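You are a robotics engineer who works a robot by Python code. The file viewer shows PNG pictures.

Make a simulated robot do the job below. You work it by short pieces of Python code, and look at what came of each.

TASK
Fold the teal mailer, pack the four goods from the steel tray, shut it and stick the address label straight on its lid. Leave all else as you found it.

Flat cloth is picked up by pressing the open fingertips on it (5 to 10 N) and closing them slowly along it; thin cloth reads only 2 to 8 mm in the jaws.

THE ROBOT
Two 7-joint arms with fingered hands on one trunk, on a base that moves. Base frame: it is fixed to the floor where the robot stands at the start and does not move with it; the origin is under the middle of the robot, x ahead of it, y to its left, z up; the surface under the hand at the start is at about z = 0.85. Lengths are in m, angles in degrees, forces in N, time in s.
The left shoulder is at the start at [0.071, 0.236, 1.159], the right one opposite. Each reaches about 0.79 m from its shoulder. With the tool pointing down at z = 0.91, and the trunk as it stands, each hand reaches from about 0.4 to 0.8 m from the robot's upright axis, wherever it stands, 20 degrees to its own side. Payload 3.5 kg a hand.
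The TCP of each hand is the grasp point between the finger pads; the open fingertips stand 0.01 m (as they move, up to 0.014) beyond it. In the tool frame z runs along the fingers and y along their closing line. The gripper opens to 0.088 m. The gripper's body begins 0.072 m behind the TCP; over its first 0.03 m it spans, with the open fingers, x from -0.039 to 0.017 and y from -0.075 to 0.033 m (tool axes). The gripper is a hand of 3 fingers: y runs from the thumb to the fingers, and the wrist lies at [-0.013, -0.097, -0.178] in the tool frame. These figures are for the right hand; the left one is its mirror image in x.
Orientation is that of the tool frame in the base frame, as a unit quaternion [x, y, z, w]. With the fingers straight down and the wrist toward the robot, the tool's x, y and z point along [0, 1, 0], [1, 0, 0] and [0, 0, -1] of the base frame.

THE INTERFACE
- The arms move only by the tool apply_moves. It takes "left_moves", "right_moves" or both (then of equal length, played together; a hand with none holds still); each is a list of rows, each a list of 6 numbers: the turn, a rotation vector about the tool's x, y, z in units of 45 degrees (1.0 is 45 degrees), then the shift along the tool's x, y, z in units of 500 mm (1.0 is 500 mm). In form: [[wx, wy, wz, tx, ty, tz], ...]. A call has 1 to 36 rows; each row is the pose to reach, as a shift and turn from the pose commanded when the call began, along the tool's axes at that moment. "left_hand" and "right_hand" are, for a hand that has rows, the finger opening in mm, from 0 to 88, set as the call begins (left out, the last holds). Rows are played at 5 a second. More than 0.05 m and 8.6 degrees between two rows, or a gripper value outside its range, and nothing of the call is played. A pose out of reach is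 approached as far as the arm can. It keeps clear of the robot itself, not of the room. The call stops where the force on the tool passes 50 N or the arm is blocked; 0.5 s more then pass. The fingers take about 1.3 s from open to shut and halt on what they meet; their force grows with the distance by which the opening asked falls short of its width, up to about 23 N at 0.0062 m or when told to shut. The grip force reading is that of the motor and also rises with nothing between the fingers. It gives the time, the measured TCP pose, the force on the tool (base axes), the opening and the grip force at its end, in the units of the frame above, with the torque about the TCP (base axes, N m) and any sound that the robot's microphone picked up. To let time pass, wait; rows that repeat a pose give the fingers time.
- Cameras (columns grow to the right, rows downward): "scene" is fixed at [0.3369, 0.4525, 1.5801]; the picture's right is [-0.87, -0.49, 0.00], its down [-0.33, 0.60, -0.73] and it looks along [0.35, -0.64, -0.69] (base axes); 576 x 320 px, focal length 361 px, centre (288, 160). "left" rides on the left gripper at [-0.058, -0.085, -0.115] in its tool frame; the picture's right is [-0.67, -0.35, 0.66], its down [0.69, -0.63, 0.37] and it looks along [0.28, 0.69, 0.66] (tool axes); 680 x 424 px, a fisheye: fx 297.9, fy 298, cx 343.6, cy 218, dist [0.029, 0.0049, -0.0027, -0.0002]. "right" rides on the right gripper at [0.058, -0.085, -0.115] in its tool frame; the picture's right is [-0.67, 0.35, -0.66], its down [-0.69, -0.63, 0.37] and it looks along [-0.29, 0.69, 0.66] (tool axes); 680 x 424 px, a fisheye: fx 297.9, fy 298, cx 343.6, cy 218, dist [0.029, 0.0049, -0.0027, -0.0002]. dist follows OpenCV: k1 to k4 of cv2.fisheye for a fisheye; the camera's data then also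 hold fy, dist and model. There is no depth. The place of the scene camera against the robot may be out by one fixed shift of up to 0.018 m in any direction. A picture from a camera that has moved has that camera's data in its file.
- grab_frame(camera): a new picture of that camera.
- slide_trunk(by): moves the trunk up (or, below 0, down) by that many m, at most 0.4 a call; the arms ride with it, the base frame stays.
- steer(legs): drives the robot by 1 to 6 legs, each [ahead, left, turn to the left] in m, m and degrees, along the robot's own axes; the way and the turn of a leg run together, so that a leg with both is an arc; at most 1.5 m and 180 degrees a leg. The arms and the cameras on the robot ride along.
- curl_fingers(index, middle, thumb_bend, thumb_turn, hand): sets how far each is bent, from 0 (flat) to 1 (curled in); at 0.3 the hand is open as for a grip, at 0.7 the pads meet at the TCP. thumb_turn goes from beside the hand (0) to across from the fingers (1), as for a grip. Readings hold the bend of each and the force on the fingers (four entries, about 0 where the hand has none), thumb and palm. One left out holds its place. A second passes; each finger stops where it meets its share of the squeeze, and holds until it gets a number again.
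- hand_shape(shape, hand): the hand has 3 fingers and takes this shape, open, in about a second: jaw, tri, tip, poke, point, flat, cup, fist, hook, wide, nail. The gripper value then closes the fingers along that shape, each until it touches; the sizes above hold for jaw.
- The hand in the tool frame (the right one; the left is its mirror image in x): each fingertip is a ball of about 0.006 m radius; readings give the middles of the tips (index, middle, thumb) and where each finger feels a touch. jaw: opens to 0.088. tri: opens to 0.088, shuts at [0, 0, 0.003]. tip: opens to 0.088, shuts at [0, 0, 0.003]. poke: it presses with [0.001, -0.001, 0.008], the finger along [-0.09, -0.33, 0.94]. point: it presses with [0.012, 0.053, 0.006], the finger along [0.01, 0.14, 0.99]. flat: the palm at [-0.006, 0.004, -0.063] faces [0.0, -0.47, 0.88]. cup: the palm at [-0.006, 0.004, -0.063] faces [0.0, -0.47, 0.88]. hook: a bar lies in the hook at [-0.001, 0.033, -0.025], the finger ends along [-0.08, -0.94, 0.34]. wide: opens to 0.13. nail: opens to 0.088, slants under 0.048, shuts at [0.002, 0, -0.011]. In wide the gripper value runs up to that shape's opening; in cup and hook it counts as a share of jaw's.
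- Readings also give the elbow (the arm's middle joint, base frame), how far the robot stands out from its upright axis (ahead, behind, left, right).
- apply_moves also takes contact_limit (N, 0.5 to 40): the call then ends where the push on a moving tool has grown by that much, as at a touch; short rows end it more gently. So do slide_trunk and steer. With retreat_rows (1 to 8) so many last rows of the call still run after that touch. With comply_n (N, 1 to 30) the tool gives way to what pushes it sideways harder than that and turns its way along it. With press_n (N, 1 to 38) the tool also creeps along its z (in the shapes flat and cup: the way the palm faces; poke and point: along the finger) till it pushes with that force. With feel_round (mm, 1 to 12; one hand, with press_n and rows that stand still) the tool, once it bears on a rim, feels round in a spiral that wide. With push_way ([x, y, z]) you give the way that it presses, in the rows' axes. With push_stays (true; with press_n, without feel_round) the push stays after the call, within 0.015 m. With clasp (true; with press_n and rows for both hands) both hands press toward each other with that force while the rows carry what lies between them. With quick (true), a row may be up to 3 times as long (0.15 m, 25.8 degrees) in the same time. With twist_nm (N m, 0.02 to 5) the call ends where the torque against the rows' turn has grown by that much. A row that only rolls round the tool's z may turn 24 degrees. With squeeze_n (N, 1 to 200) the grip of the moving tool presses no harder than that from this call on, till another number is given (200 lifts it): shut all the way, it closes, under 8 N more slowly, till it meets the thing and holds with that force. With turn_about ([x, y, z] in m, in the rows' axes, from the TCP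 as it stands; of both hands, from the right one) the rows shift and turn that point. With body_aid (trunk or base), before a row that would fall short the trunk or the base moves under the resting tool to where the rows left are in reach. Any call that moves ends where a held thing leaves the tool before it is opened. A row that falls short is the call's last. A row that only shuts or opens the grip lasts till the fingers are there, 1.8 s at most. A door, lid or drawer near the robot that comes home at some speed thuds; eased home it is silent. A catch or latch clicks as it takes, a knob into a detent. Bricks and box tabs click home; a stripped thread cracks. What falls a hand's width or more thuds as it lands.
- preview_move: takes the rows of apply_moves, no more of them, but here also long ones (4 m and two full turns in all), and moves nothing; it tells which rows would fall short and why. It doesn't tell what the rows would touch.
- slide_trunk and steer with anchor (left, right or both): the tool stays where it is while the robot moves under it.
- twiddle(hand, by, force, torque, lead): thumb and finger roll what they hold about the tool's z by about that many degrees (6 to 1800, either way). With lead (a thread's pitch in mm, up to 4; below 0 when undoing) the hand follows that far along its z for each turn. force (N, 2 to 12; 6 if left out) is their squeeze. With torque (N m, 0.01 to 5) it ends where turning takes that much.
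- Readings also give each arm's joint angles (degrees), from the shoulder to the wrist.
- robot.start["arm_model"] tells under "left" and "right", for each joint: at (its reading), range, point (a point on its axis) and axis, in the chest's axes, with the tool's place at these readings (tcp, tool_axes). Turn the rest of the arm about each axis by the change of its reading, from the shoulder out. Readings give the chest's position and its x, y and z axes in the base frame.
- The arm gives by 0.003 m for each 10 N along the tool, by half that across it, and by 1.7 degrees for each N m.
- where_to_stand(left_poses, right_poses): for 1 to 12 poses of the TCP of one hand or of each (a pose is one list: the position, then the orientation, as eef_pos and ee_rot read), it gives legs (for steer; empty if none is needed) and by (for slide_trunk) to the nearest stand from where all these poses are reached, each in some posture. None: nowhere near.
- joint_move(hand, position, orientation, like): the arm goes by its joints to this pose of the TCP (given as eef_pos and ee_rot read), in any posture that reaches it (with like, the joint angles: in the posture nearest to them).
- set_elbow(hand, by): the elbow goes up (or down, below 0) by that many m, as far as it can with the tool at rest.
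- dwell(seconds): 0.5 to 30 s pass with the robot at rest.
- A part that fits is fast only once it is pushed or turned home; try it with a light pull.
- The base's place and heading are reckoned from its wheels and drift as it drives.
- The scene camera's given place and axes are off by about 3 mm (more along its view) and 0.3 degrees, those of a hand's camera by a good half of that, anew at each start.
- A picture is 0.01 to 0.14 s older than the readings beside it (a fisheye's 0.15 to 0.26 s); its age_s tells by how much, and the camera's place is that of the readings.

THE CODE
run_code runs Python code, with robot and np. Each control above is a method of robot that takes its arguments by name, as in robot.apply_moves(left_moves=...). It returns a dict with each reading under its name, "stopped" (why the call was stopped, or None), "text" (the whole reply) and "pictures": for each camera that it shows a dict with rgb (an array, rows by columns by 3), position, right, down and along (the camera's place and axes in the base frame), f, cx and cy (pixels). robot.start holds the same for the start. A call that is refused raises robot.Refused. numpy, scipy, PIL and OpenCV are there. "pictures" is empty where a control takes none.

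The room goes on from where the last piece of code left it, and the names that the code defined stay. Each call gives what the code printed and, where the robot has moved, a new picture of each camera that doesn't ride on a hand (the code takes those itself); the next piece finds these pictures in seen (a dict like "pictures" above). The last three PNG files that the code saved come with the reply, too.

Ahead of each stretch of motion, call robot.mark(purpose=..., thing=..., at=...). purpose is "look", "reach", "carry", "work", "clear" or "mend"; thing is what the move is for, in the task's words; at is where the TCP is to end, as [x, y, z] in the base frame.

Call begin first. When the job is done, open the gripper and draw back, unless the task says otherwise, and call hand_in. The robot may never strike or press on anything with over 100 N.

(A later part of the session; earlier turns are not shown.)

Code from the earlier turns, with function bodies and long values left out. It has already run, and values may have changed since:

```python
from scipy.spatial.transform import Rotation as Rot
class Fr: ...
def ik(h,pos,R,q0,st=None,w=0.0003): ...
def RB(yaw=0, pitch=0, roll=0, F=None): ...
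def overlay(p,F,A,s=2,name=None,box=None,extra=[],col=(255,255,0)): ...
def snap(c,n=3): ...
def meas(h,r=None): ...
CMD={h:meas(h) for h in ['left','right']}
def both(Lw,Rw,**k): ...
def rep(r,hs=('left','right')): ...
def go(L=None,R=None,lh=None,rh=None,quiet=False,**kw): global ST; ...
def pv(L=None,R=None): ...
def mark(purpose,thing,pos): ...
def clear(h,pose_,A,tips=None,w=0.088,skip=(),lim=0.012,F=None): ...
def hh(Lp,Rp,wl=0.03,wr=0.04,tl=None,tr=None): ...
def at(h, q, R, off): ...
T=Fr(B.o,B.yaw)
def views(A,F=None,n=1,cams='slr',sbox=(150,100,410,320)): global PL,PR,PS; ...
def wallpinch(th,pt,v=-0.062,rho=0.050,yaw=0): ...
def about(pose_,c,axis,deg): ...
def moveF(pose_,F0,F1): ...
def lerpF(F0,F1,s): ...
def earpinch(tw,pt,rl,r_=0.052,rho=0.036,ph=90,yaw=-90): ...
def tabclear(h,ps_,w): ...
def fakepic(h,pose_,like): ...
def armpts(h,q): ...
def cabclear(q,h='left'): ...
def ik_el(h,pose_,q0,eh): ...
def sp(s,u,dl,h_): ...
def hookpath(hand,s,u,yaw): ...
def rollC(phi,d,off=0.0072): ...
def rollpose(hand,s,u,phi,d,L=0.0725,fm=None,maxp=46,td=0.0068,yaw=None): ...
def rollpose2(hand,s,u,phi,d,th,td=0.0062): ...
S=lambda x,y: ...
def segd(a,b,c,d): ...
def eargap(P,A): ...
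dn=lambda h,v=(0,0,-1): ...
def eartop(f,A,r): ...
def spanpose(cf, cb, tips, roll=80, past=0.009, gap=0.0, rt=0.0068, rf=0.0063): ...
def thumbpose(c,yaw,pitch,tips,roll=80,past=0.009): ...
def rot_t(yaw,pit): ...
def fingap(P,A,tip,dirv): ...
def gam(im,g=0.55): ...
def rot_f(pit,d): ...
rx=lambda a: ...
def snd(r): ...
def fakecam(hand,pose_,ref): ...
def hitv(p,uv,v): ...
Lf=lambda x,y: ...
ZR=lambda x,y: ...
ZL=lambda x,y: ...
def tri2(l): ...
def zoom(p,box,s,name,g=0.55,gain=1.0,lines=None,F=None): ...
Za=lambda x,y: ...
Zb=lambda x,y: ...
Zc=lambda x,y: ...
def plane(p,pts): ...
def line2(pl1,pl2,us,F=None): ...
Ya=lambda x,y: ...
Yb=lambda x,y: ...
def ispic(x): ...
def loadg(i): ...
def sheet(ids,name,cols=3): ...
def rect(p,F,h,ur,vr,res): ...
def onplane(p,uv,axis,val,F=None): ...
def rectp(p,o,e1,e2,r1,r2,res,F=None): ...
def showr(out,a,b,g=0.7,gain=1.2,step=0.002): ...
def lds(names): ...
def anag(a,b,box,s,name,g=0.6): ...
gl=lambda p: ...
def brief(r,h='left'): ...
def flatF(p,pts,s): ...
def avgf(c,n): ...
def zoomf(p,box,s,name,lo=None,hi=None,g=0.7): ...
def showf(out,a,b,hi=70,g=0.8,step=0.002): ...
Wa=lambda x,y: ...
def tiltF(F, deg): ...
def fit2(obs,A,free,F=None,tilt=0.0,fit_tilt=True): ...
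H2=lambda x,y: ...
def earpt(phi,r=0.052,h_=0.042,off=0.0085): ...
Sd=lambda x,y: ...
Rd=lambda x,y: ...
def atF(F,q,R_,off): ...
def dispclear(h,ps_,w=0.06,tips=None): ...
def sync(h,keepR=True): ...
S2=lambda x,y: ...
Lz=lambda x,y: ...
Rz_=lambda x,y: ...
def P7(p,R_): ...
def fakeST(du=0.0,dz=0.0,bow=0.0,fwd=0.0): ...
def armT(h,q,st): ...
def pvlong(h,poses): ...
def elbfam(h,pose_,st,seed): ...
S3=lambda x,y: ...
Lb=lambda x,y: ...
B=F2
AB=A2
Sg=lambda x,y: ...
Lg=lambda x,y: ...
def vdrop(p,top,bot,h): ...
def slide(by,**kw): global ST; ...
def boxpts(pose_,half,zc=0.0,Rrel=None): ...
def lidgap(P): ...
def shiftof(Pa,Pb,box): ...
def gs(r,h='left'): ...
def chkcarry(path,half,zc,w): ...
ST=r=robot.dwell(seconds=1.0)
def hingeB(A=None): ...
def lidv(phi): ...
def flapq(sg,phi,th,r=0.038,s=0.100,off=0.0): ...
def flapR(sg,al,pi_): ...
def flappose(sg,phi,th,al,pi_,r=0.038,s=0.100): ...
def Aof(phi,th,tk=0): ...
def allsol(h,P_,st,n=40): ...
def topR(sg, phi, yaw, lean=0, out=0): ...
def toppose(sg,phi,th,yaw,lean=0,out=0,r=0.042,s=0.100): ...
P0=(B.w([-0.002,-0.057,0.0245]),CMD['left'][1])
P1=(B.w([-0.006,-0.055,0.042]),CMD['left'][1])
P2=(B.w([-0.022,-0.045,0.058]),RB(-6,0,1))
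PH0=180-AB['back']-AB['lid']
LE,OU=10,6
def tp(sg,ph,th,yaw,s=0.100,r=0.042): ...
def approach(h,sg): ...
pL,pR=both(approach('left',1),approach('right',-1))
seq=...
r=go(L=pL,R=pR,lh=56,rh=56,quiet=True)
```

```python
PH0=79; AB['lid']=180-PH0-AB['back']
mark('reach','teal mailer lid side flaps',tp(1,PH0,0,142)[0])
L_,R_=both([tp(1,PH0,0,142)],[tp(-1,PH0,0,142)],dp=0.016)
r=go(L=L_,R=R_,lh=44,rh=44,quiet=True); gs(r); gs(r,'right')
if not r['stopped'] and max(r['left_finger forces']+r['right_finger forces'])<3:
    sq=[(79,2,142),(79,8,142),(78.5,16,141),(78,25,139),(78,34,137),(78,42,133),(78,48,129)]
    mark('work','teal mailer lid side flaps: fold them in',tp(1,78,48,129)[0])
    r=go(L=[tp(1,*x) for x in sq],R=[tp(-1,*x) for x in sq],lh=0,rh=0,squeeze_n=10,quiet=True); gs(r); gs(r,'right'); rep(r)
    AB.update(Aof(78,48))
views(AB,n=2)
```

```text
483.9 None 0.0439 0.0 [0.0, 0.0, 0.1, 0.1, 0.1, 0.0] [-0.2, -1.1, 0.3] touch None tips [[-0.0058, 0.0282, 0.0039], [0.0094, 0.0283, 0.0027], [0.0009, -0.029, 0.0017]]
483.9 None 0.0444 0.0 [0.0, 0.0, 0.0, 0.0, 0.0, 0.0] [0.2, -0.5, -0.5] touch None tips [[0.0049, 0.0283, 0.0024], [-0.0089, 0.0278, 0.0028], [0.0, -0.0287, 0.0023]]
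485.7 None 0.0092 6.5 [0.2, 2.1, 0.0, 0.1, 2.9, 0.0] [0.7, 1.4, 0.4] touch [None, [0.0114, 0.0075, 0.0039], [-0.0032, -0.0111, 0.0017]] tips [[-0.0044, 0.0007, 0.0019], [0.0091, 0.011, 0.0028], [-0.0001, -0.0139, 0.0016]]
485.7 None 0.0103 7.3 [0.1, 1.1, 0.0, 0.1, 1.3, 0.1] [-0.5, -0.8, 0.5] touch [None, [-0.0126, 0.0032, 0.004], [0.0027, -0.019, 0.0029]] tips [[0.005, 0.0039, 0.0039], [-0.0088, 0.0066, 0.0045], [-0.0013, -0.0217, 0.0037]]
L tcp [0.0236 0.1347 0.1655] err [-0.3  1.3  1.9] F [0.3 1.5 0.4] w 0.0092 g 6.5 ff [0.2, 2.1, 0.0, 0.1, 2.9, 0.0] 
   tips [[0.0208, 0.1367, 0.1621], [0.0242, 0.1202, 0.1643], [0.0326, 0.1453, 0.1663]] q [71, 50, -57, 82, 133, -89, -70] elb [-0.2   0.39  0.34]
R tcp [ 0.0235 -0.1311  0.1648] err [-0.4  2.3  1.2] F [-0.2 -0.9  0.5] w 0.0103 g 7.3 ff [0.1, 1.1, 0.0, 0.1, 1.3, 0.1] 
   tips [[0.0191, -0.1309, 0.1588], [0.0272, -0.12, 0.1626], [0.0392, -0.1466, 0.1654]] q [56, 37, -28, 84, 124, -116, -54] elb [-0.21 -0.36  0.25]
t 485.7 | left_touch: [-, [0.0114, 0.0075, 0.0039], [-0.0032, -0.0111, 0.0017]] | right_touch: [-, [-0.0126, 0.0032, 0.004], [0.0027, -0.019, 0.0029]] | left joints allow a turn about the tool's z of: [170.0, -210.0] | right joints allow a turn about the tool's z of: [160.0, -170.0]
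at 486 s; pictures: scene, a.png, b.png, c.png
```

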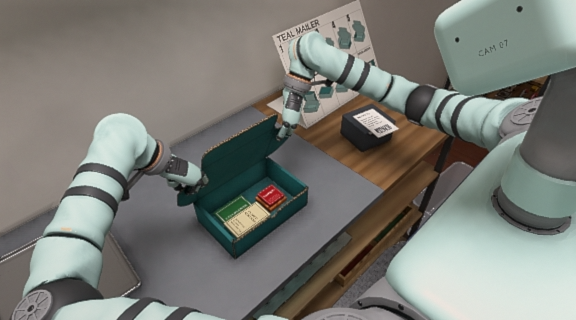

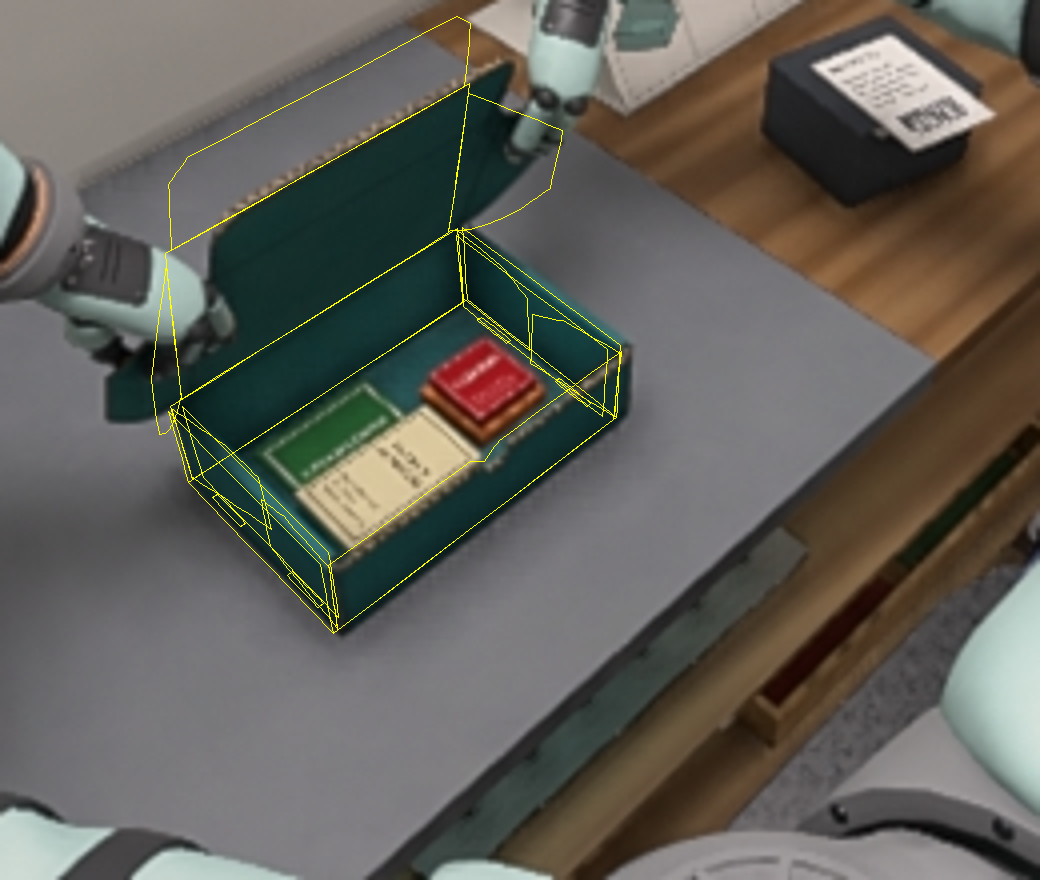

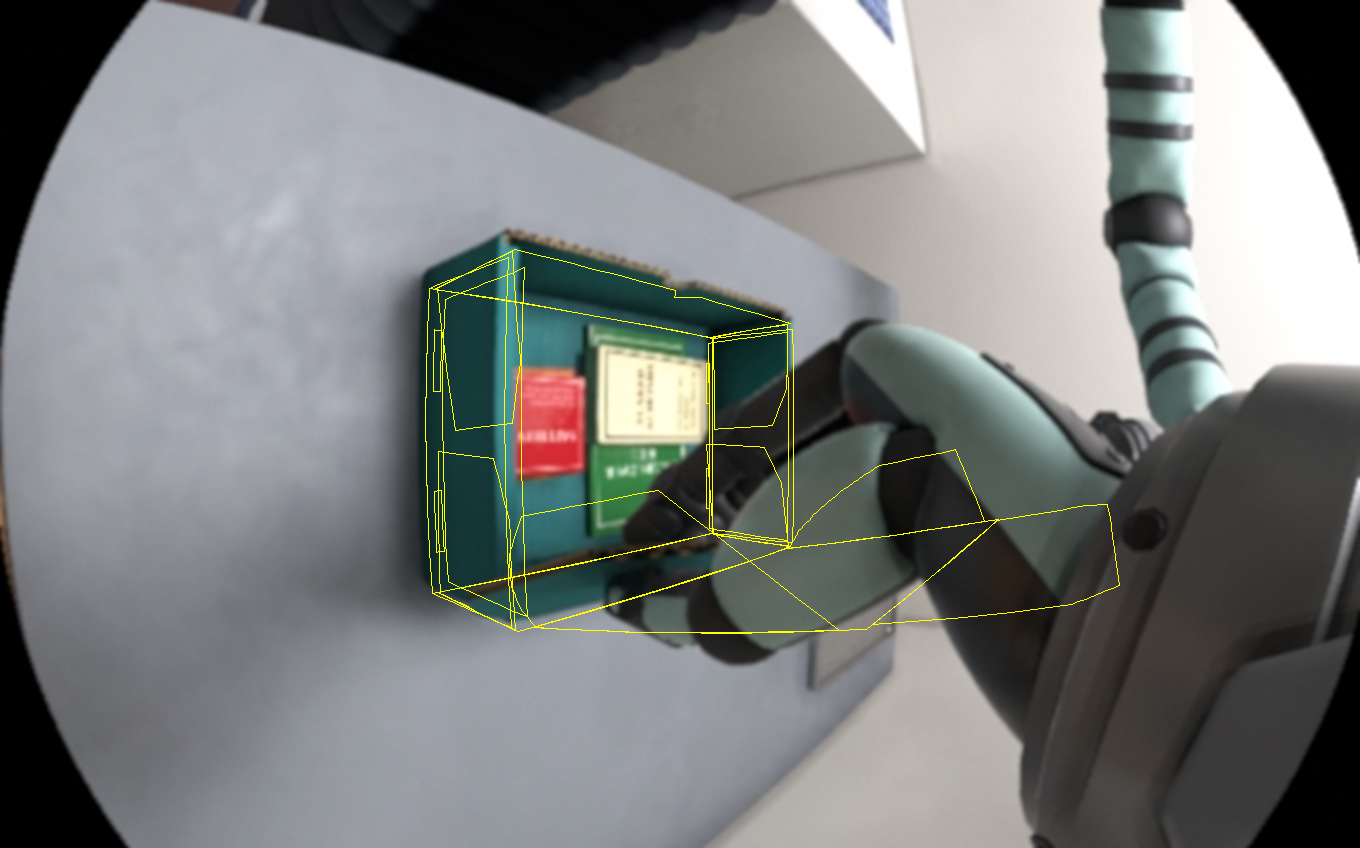

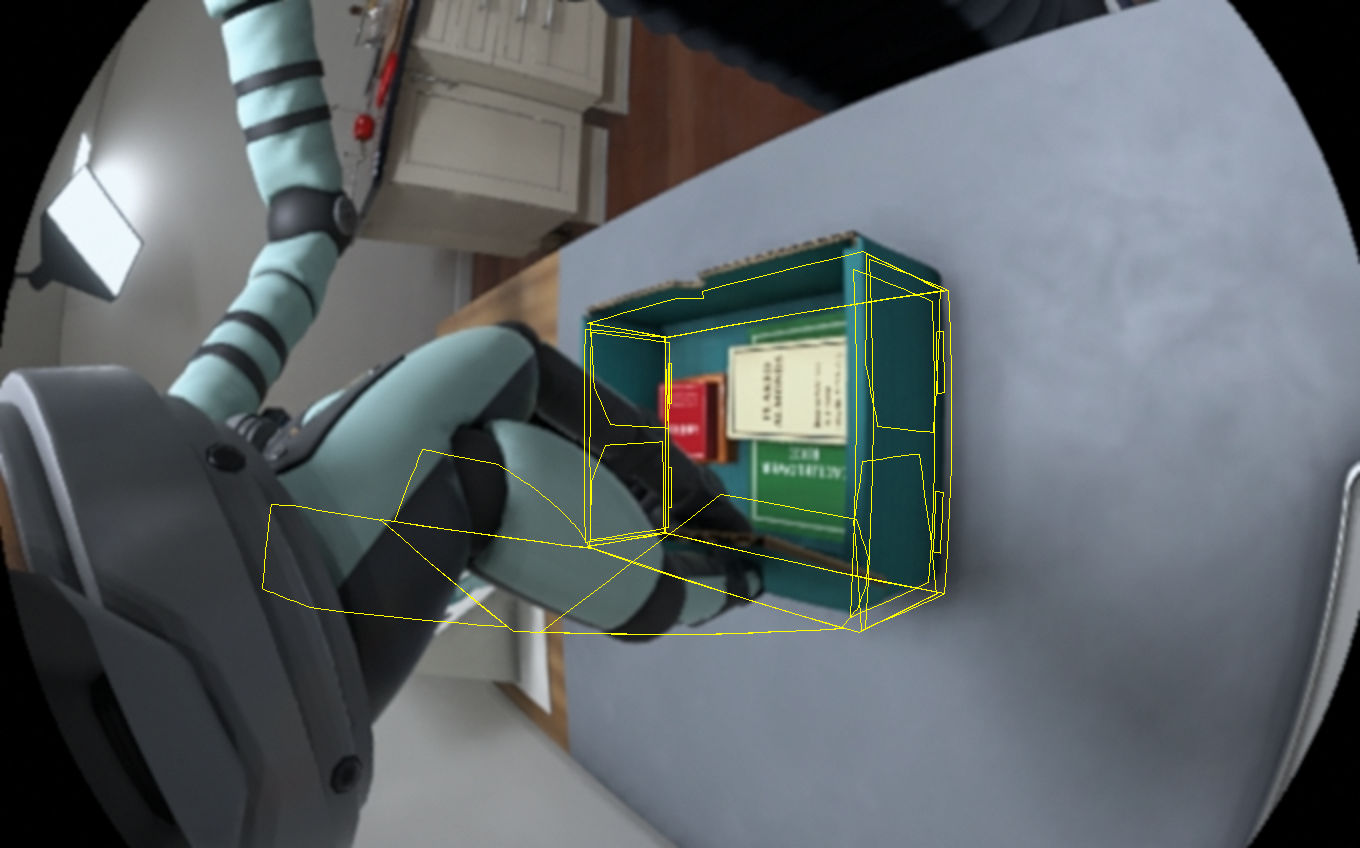

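```python
PS=snap('scene',8); PL=snap('left',6); PR=snap('right',6)
zoom(PS,(165,100,325,270),7,'a.png',g=0.55,gain=1.15)
zoom(PL,(280,100,500,330),5,'c.png',g=0.55,gain=1.15); zoom(PR,(190,100,410,330),5,'b.png',g=0.55,gain=1.15)
print(ST['left_bend'],ST['right_bend'])
```

```text
[0.72, 0.65, 0.63, 1.0] [0.69, 0.69, 0.59, 1.0]
at 486 s; pictures: a.png, c.png, b.png
```

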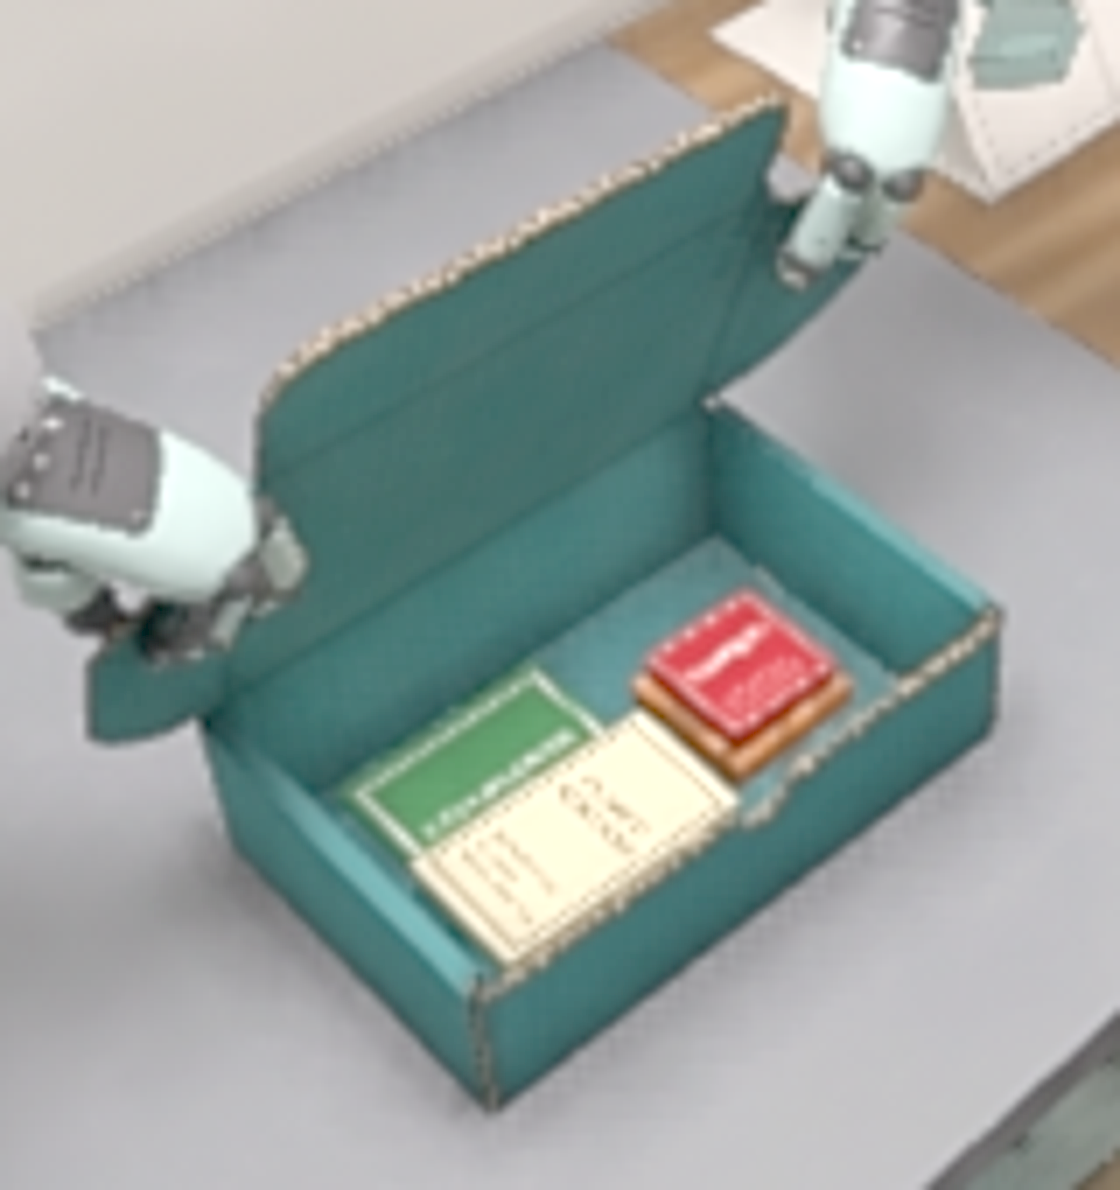

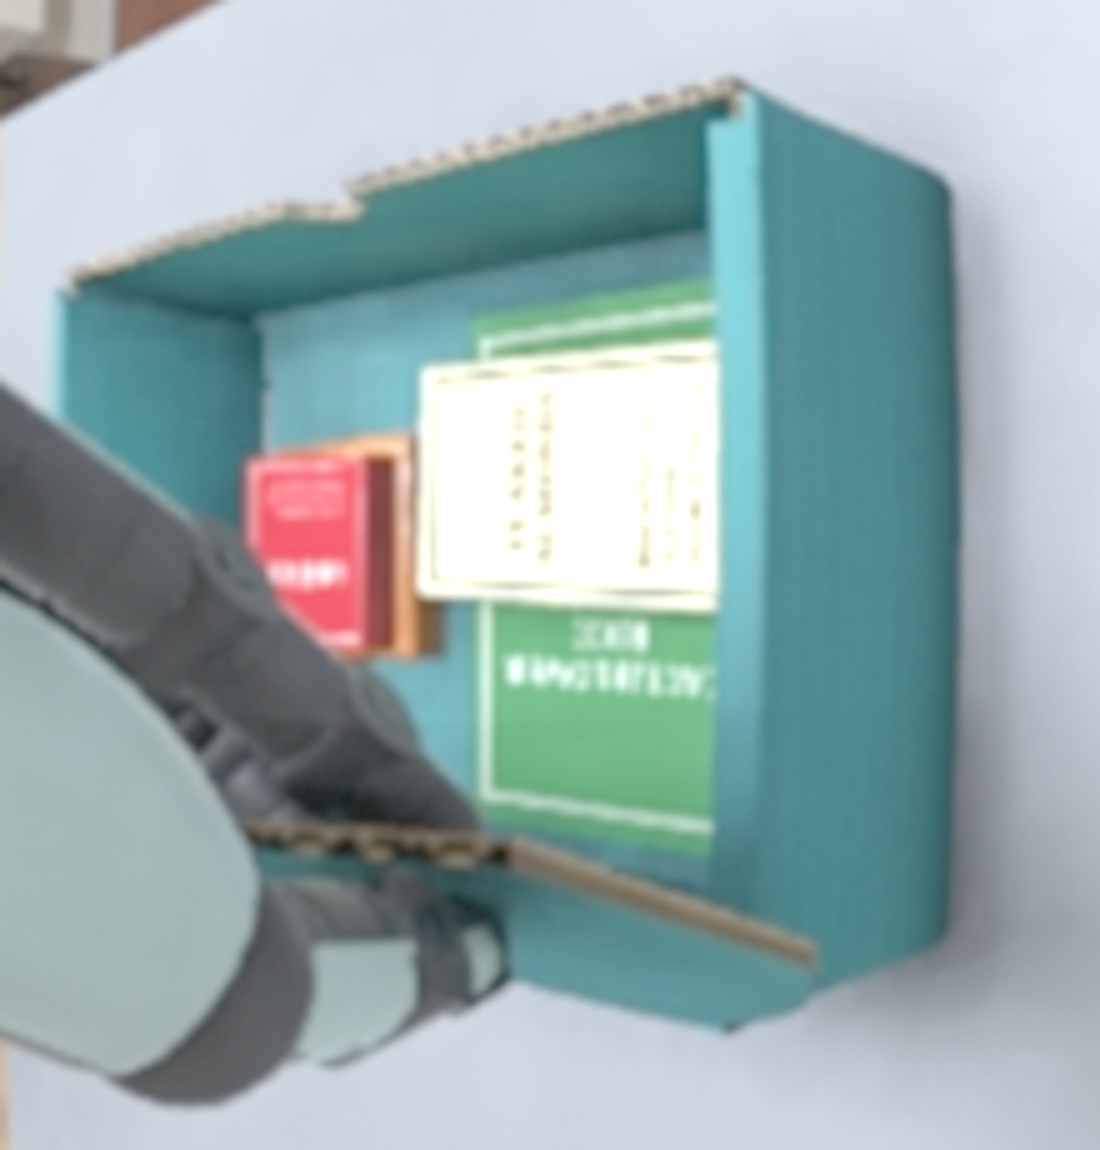

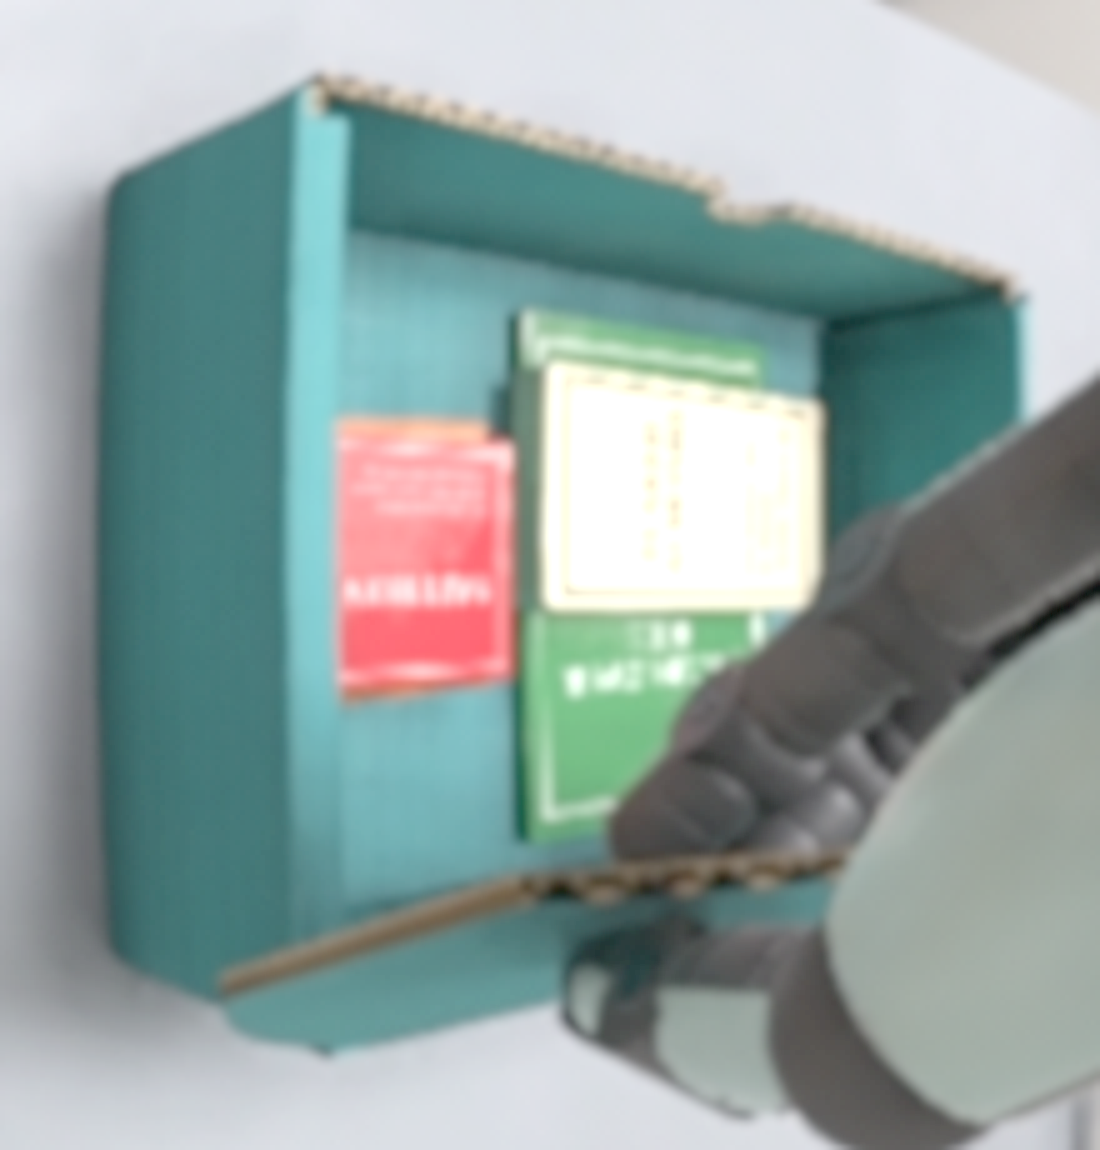

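```python
S4=lambda x,y:(165+x/7,100+y/7); La=lambda x,y:(280+x/5,100+y/5); Ra=lambda x,y:(190+x/5,100+y/5)
obs=[(PS,'base',3,*S4(495,1112)),(PS,'base',2,*S4(236,848)),(PS,'base',0,*S4(994,728)),(PS,'front',1,*S4(997,608)),(PS,'front',5,*S4(484,992)),(PS,'lid',0,*S4(700,402)),(PS,'lid',1,*S4(770,200)),(PS,'flL',4,*S4(90,742)),(PS,'flL',5,*S4(86,668)),
(PL,'front',5,*La(738,85)),(PL,'front',1,*La(68,277)),(PL,'base',3,*La(946,182)),(PL,'base',2,*La(947,935)),(PL,'flL',5,*La(510,853)),(PL,'flL',4,*La(815,955)),
(PR,'front',1,*Ra(320,82)),(PR,'front',5,*Ra(1014,280)),(PR,'base',0,*Ra(112,182)),(PR,'base',1,*Ra(112,948)),(PR,'flR',5,*Ra(525,885)),(PR,'flR',4,*Ra(222,985))]
A2,F2,_=fit2(obs,dict(AB,lid=25,flL=10,flR=10),['front','back','lid','flL','flR'],fit_tilt=False); B=F2; AB=A2; print(T.l(B.o),B.yaw-T.yaw,180-AB['back']-AB['lid'])
def inlid(p,phi=None):
    phi=180-AB['back']-AB['lid'] if phi is None else phi
    sv,nv=lidv(phi); x=B.l(p)-hingeB(); return np.array([x@sv,x[1],x@nv])
for h in ('left','right'):
    p,R_=meas(h); print(h,'tcp s,v,n',inlid(p).round(4),[inlid(p+R_@np.array(t)).round(4).tolist() for t in ST[h+'_fingertips']])
overlay(PS,B,AB,4,'a.png',box=(150,100,410,320))
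```

```text
{'front': 87.3, 'back': 88.2, 'lid': 22.0, 'flL': 9.3, 'flR': 9.9, 'du': -7.0, 'dv': -3.4, 'dyaw': 0.2, 'tilt': 0.0} res [2. 2. 3. 1. 0. 3. 2. 4. 3. 2. 1. 4. 3. 3. 1. 2. 2. 1. 0. 1. 1. 3. 2. 2.
 1. 2. 0. 2. 2. 3. 0. 0. 2. 1. 1. 1. 1. 1. 0. 0. 1. 0. 0.]
[-0.00518064  0.01031476  0.        ] -0.5387740313150431 69.80910452302953
left tcp s,v,n [ 0.1057  0.138  -0.0093] [[0.1035, 0.14, -0.0131], [0.1044, 0.1235, -0.0091], [0.1033, 0.1486, -0.0005]]
right tcp s,v,n [ 0.1054 -0.1279 -0.0103] [[0.1013, -0.1276, -0.0165], [0.1021, -0.1168, -0.0075], [0.1006, -0.1434, 0.0046]]
at 486 s; pictures: a.png
```

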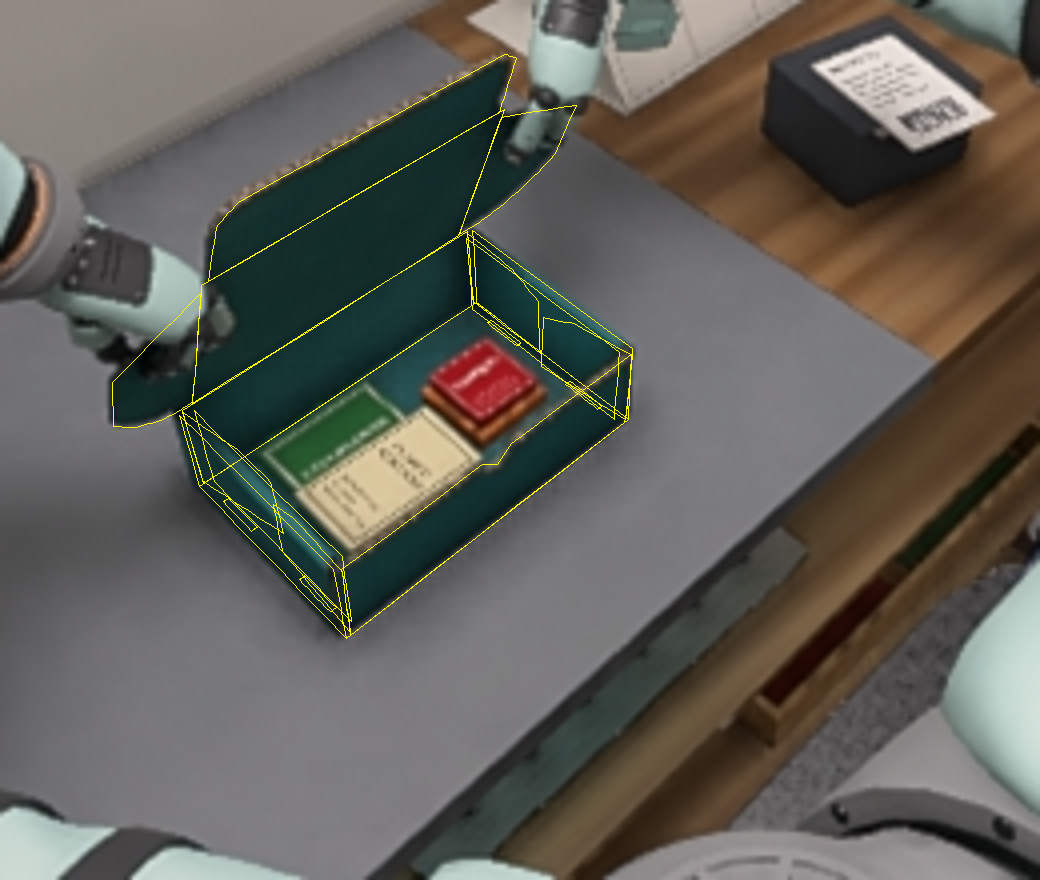

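```python
tL=[tp(1,72,30,129,s=0.103,r=0.036),tp(1,73,38,128,s=0.103,r=0.038),tp(1,74,44,127,s=0.103,r=0.040)]
tR=[tp(-1,72,30,129,s=0.103,r=0.031),tp(-1,73,38,128,s=0.103,r=0.035),tp(-1,74,44,127,s=0.103,r=0.039)]
for a,b in zip(tL,tR): print(((a[0]-CMD['left'][0])@B.R).round(4),((b[0]-CMD['right'][0])@B.R).round(4))
```

```text
[-0.0054 -0.0002  0.0009] [-0.0023 -0.002   0.0017]
[-0.0089 -0.0014  0.0002] [-0.0064 -0.0027  0.0008]
[-0.0115 -0.0026 -0.0001] [-0.0101 -0.0032  0.0001]
at 486 s; pictures: none, as the robot has not moved
```

```python
r=go(L=[CMD['left']]*6,R=[CMD['right']]*6,lh=0,rh=0,squeeze_n=20,quiet=True); gs(r); gs(r,'right')
AB.update(Aof(76,38))
views(AB,n=3)
```

```text
488.1 None 0.0035 20.2 [7.7, 7.6, 0.1, 0.0, 16.1, 0.0] [0.6, 1.4, 0.7] touch [[-0.0029, -0.0048, 0.0011], [0.012, 0.0044, 0.0066], [-0.0012, -0.0075, 0.0019]] tips [[-0.0055, -0.0011, 0.0011], [0.0087, 0.0085, 0.0027], [0.0009, -0.01, 0.0024]]
488.1 None 0.0007 19.6 [7.8, 8.2, 0.0, 0.1, 16.1, 0.0] [0.0, -0.6, 0.2] touch [[0.0023, -0.0071, 0.001], [-0.012, 0.0019, 0.0065], [-0.0003, -0.0102, 0.0023]] tips [[0.0039, -0.0055, 0.0008], [-0.0115, 0.0052, 0.0028], [-0.002, -0.013, 0.0024]]
at 488 s; pictures: scene, a.png, b.png, c.png
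```

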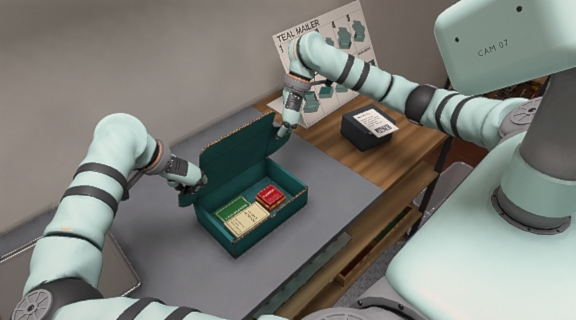

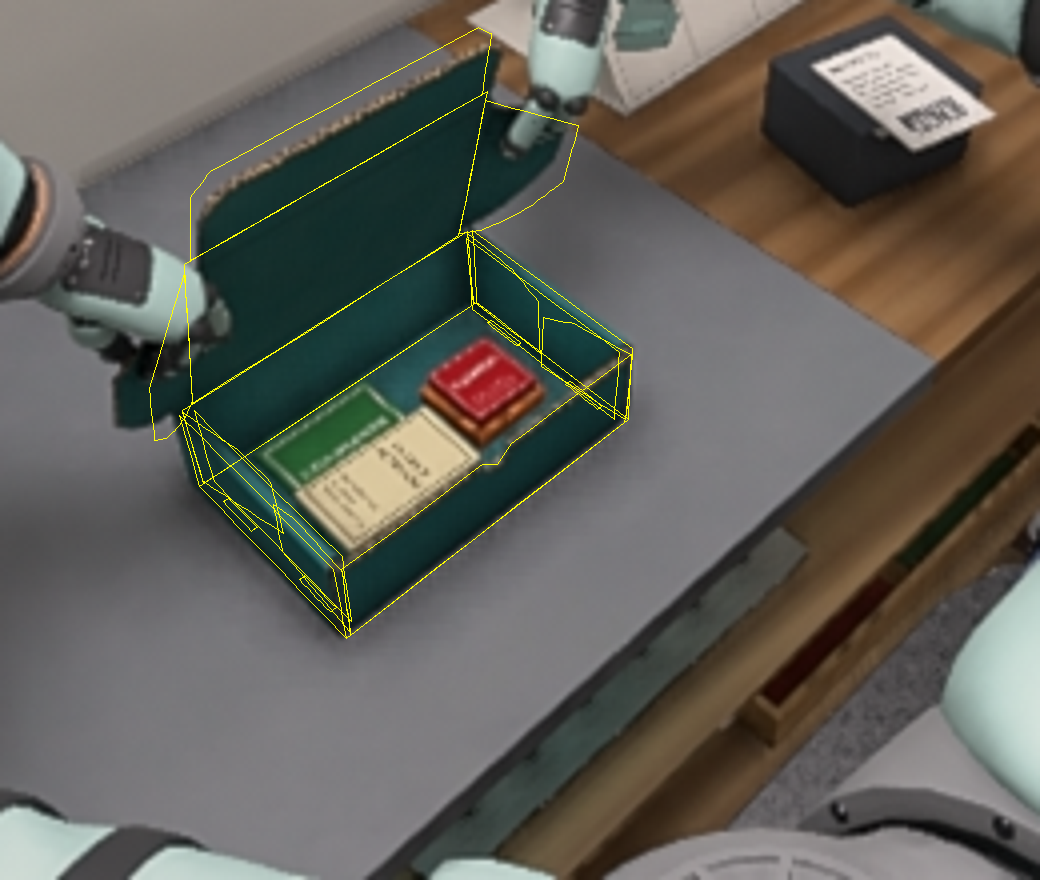

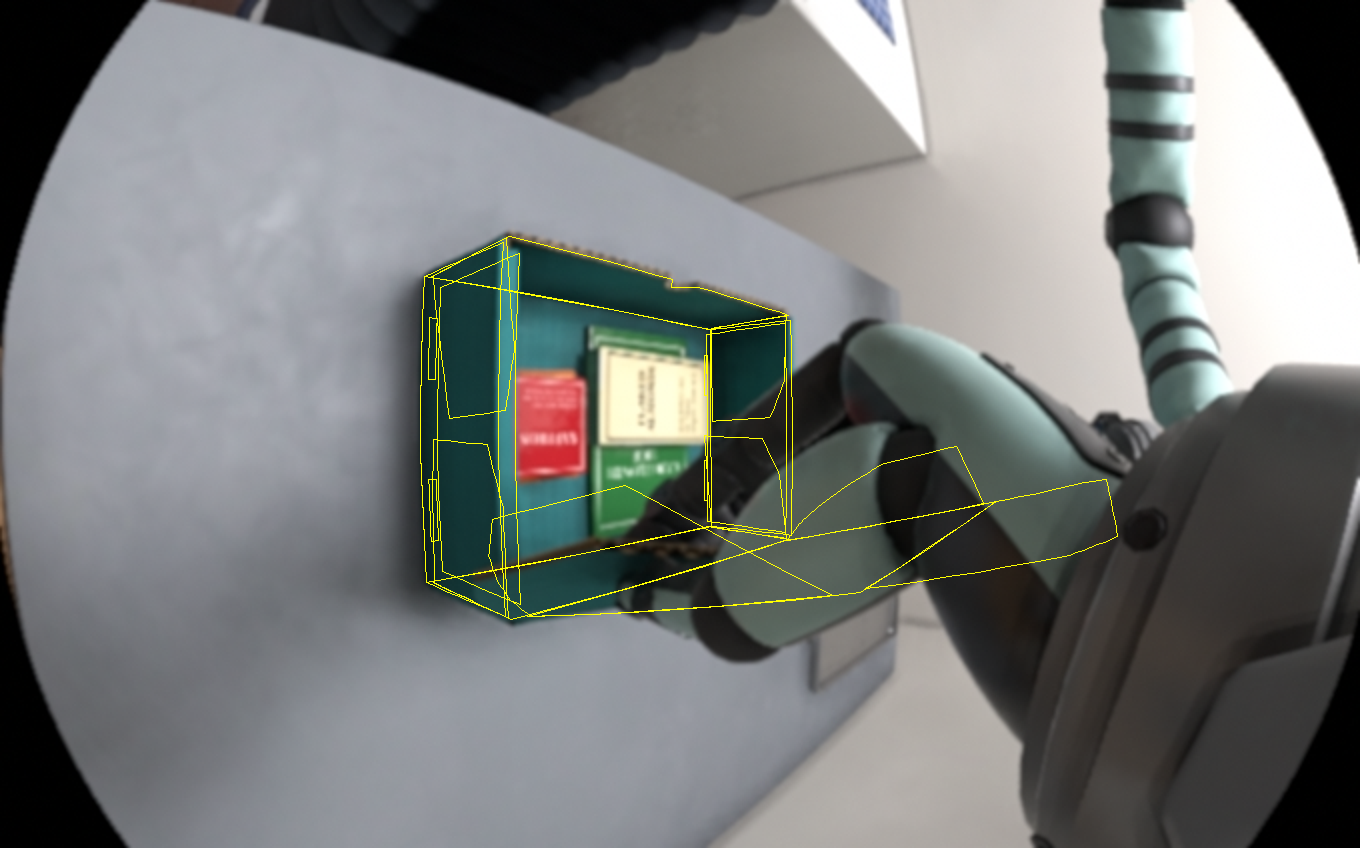

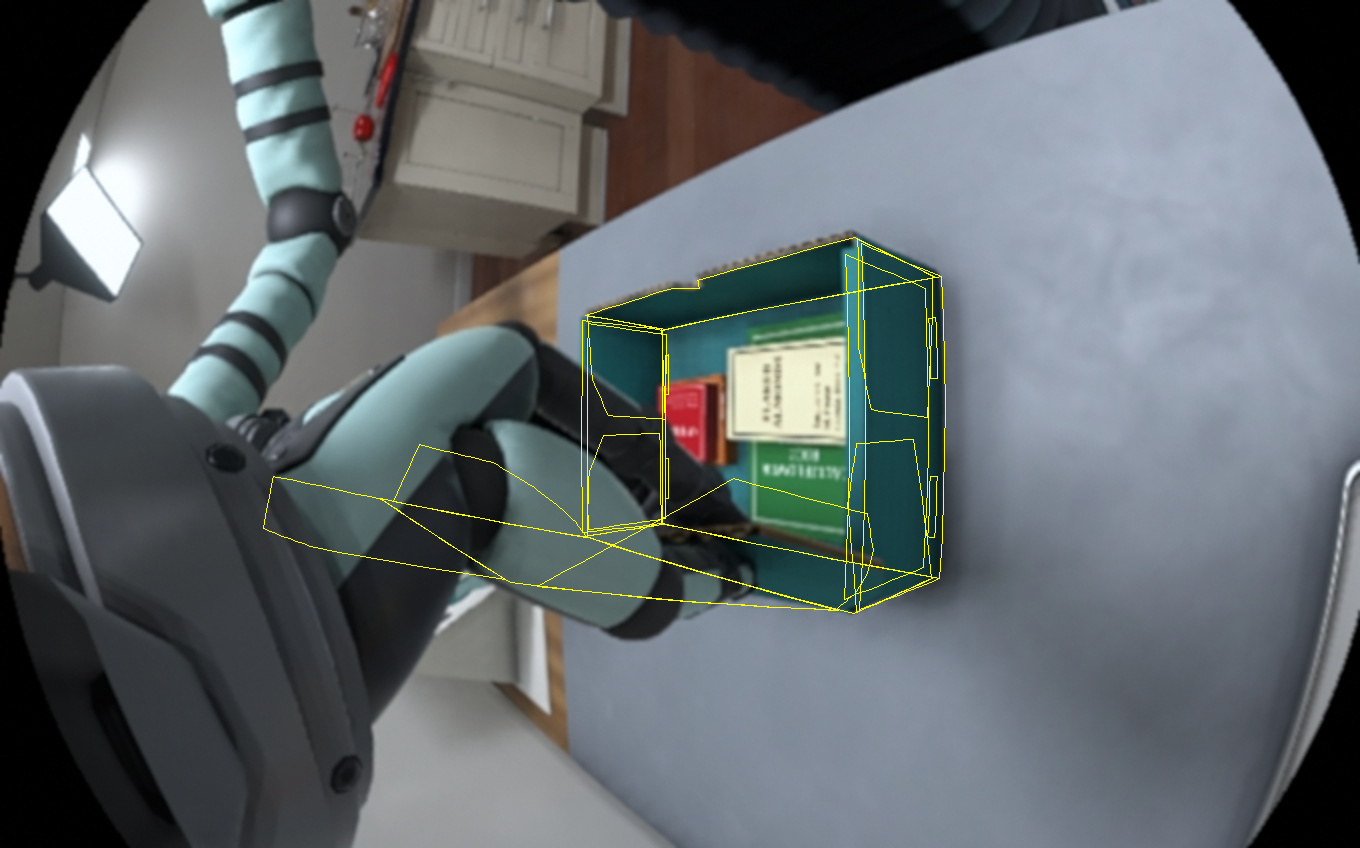

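```python
from scipy.optimize import brentq
GP={}
for h,sg in (('left',1),('right',-1)):
    t=np.array(ST[h+'_fingertips']); off=(t[2]+(t[0]+t[1])/2)/2
    pc=CMD[h][0]+CMD[h][1]@off; pm=meas(h)[0]+meas(h)[1]@off
    r_=(abs(B.l(pm)[1])-0.105)/np.cos(np.radians(17))
    ph=brentq(lambda f:inlid(pm,f)[2]+r_*np.sin(np.radians(17)),50,95)
    GP[h]=dict(off=off,r=r_,s=inlid(pm,ph)[0],ph=ph,err=(pc-pm)); print(h,off.round(4),round(r_,4),round(ph,1),GP[h]['s'].round(4),((pc-pm)@B.R).round(4))
PH1=(GP['left']['ph']+GP['right']['ph'])/2
def gp(h,ph,th,yaw,k=1.0,dr=0.0):
    sg=1 if h=='left' else -1; g=GP[h]
    P_=at(None,flapq(sg,ph,th,g['r']+dr,g['s']),topR(sg,ph,yaw,LE+(78-PH1)*(-1)*k,OU),g['off']); return (P_[0]+g['err']*k,P_[1])
for h in GP:
    x=gp(h,PH1,17,129); print(h,((x[0]-CMD[h][0])@B.R).round(4),np.degrees(Rot.from_matrix(x[1].T@CMD[h][1]).magnitude()).round(1))
ths=[24,32,41,50,59,68,77,85,92,97]
rows={h:[gp(h,PH1,th,129-44*(th-17)/80,k=1-(th-17)/80) for th in ths] for h in GP}
for h in GP:
    for i in (3,6,9): print(h,ths[i],B.l(rows[h][i][0]).round(3),{k:v for k,v in clear(h,rows[h][i],Aof(PH1,ths[i]),w=0.003,lim=0.008).items() if not k.startswith('fl')})
pv(L=rows['left'],R=rows['right']);
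```

```text
left [ 0.0012 -0.0032  0.0022] 0.0357 72.2 0.1031 [ 0.0002 -0.0011 -0.0019]
right [-0.0029 -0.0066  0.0021] 0.0271 72.1 0.1027 [ 0.0003 -0.0023 -0.0011]
left [-0.0001 -0.     -0.    ] 0.2
right [ 0. -0.  0.] 0.2
left 50 [0.016 0.125 0.159] {}
left 77 [0.009 0.11  0.158] {}
left 97 [0.009 0.098 0.158] {}
right 50 [ 0.019 -0.119  0.161] {}
right 77 [ 0.015 -0.106  0.16 ] {}
right 97 [ 0.016 -0.095  0.16 ] {}
preview: every row is in reach
left fingertips at the last pose, as now bent (base frame): [[0.725, 0.096, 1.008], [0.735, 0.084, 1.014], [0.732, 0.103, 1.008]]
right fingertips at the last pose, as now bent (base frame): [[0.674, -0.095, 1.009], [0.69, -0.091, 1.015], [0.677, -0.105, 1.01]]
at 488 s; pictures: scene
```

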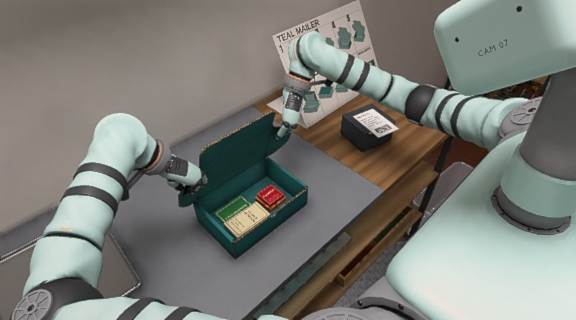

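```python
mark('work','teal mailer lid side flaps: fold them in',rows['left'][-1][0])
r=go(L=rows['left'],R=rows['right'],quiet=True); gs(r); gs(r,'right'); rep(r)
AB.update(Aof(PH1,97))
views(AB,n=3)
```

```text
490.7 None 0.0025 19.6 [11.9, 0.9, 0.0, 0.0, 16.0, 0.0] [-0.5, 4.4, -1.3] touch [[-0.0047, -0.0026, 0.0024], [0.0078, -0.0031, -0.0008], [-0.0023, -0.0056, 0.0021]] tips [[-0.0045, 0.0, 0.0023], [0.0083, 0.0009, 0.001], [-0.0019, -0.0093, 0.0021]]
490.7 None 0.001 19.3 [11.7, 1.1, 0.0, 0.0, 16.2, 0.0] [-0.3, -3.2, 1.8] touch [[0.0039, -0.0061, 0.0007], [-0.0094, -0.0051, 0.0007], [-0.0003, -0.0092, 0.0028]] tips [[0.0038, -0.0032, 0.0015], [-0.0098, -0.0014, 0.0009], [-0.0004, -0.0124, 0.0021]]
L tcp [0.0092 0.0973 0.1597] err [ 0.4 -0.3  1.3] F [-1.8  4.1 -1.3] w 0.0025 g 19.6 ff [11.9, 0.9, 0.0, 0.0, 16.0, 0.0] 
   tips [[0.0063, 0.0967, 0.1556], [0.0171, 0.097, 0.1628], [0.0083, 0.1062, 0.1558]] q [58, 56, -54, 108, 90, -49, -25] elb [-0.24  0.44  0.3 ]
R tcp [ 0.0155 -0.097   0.1606] err [-0.2 -1.8  0.3] F [ 0.6 -3.1  1.8] w 0.001 g 19.3 ff [11.7, 1.1, 0.0, 0.0, 16.2, 0.0] 
   tips [[0.0128, -0.0997, 0.1571], [0.0245, -0.0991, 0.1642], [0.0166, -0.1091, 0.1573]] q [37, 32, -18, 108, 88, -87, -27] elb [-0.26 -0.36  0.17]
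t 490.7 | left_touch: [[-0.0047, -0.0026, 0.0024], [0.0078, -0.0031, -0.0008], [-0.0023, -0.0056, 0.0021]] | right_touch: [[0.0039, -0.0061, 0.0007], [-0.0094, -0.0051, 0.0007], [-0.0003, -0.0092, 0.0028]] | left joints allow a turn about the tool's z of: [230.0, -130.0] | right joints allow a turn about the tool's z of: [90.0, -230.0]
at 491 s; pictures: scene, a.png, b.png, c.png
```

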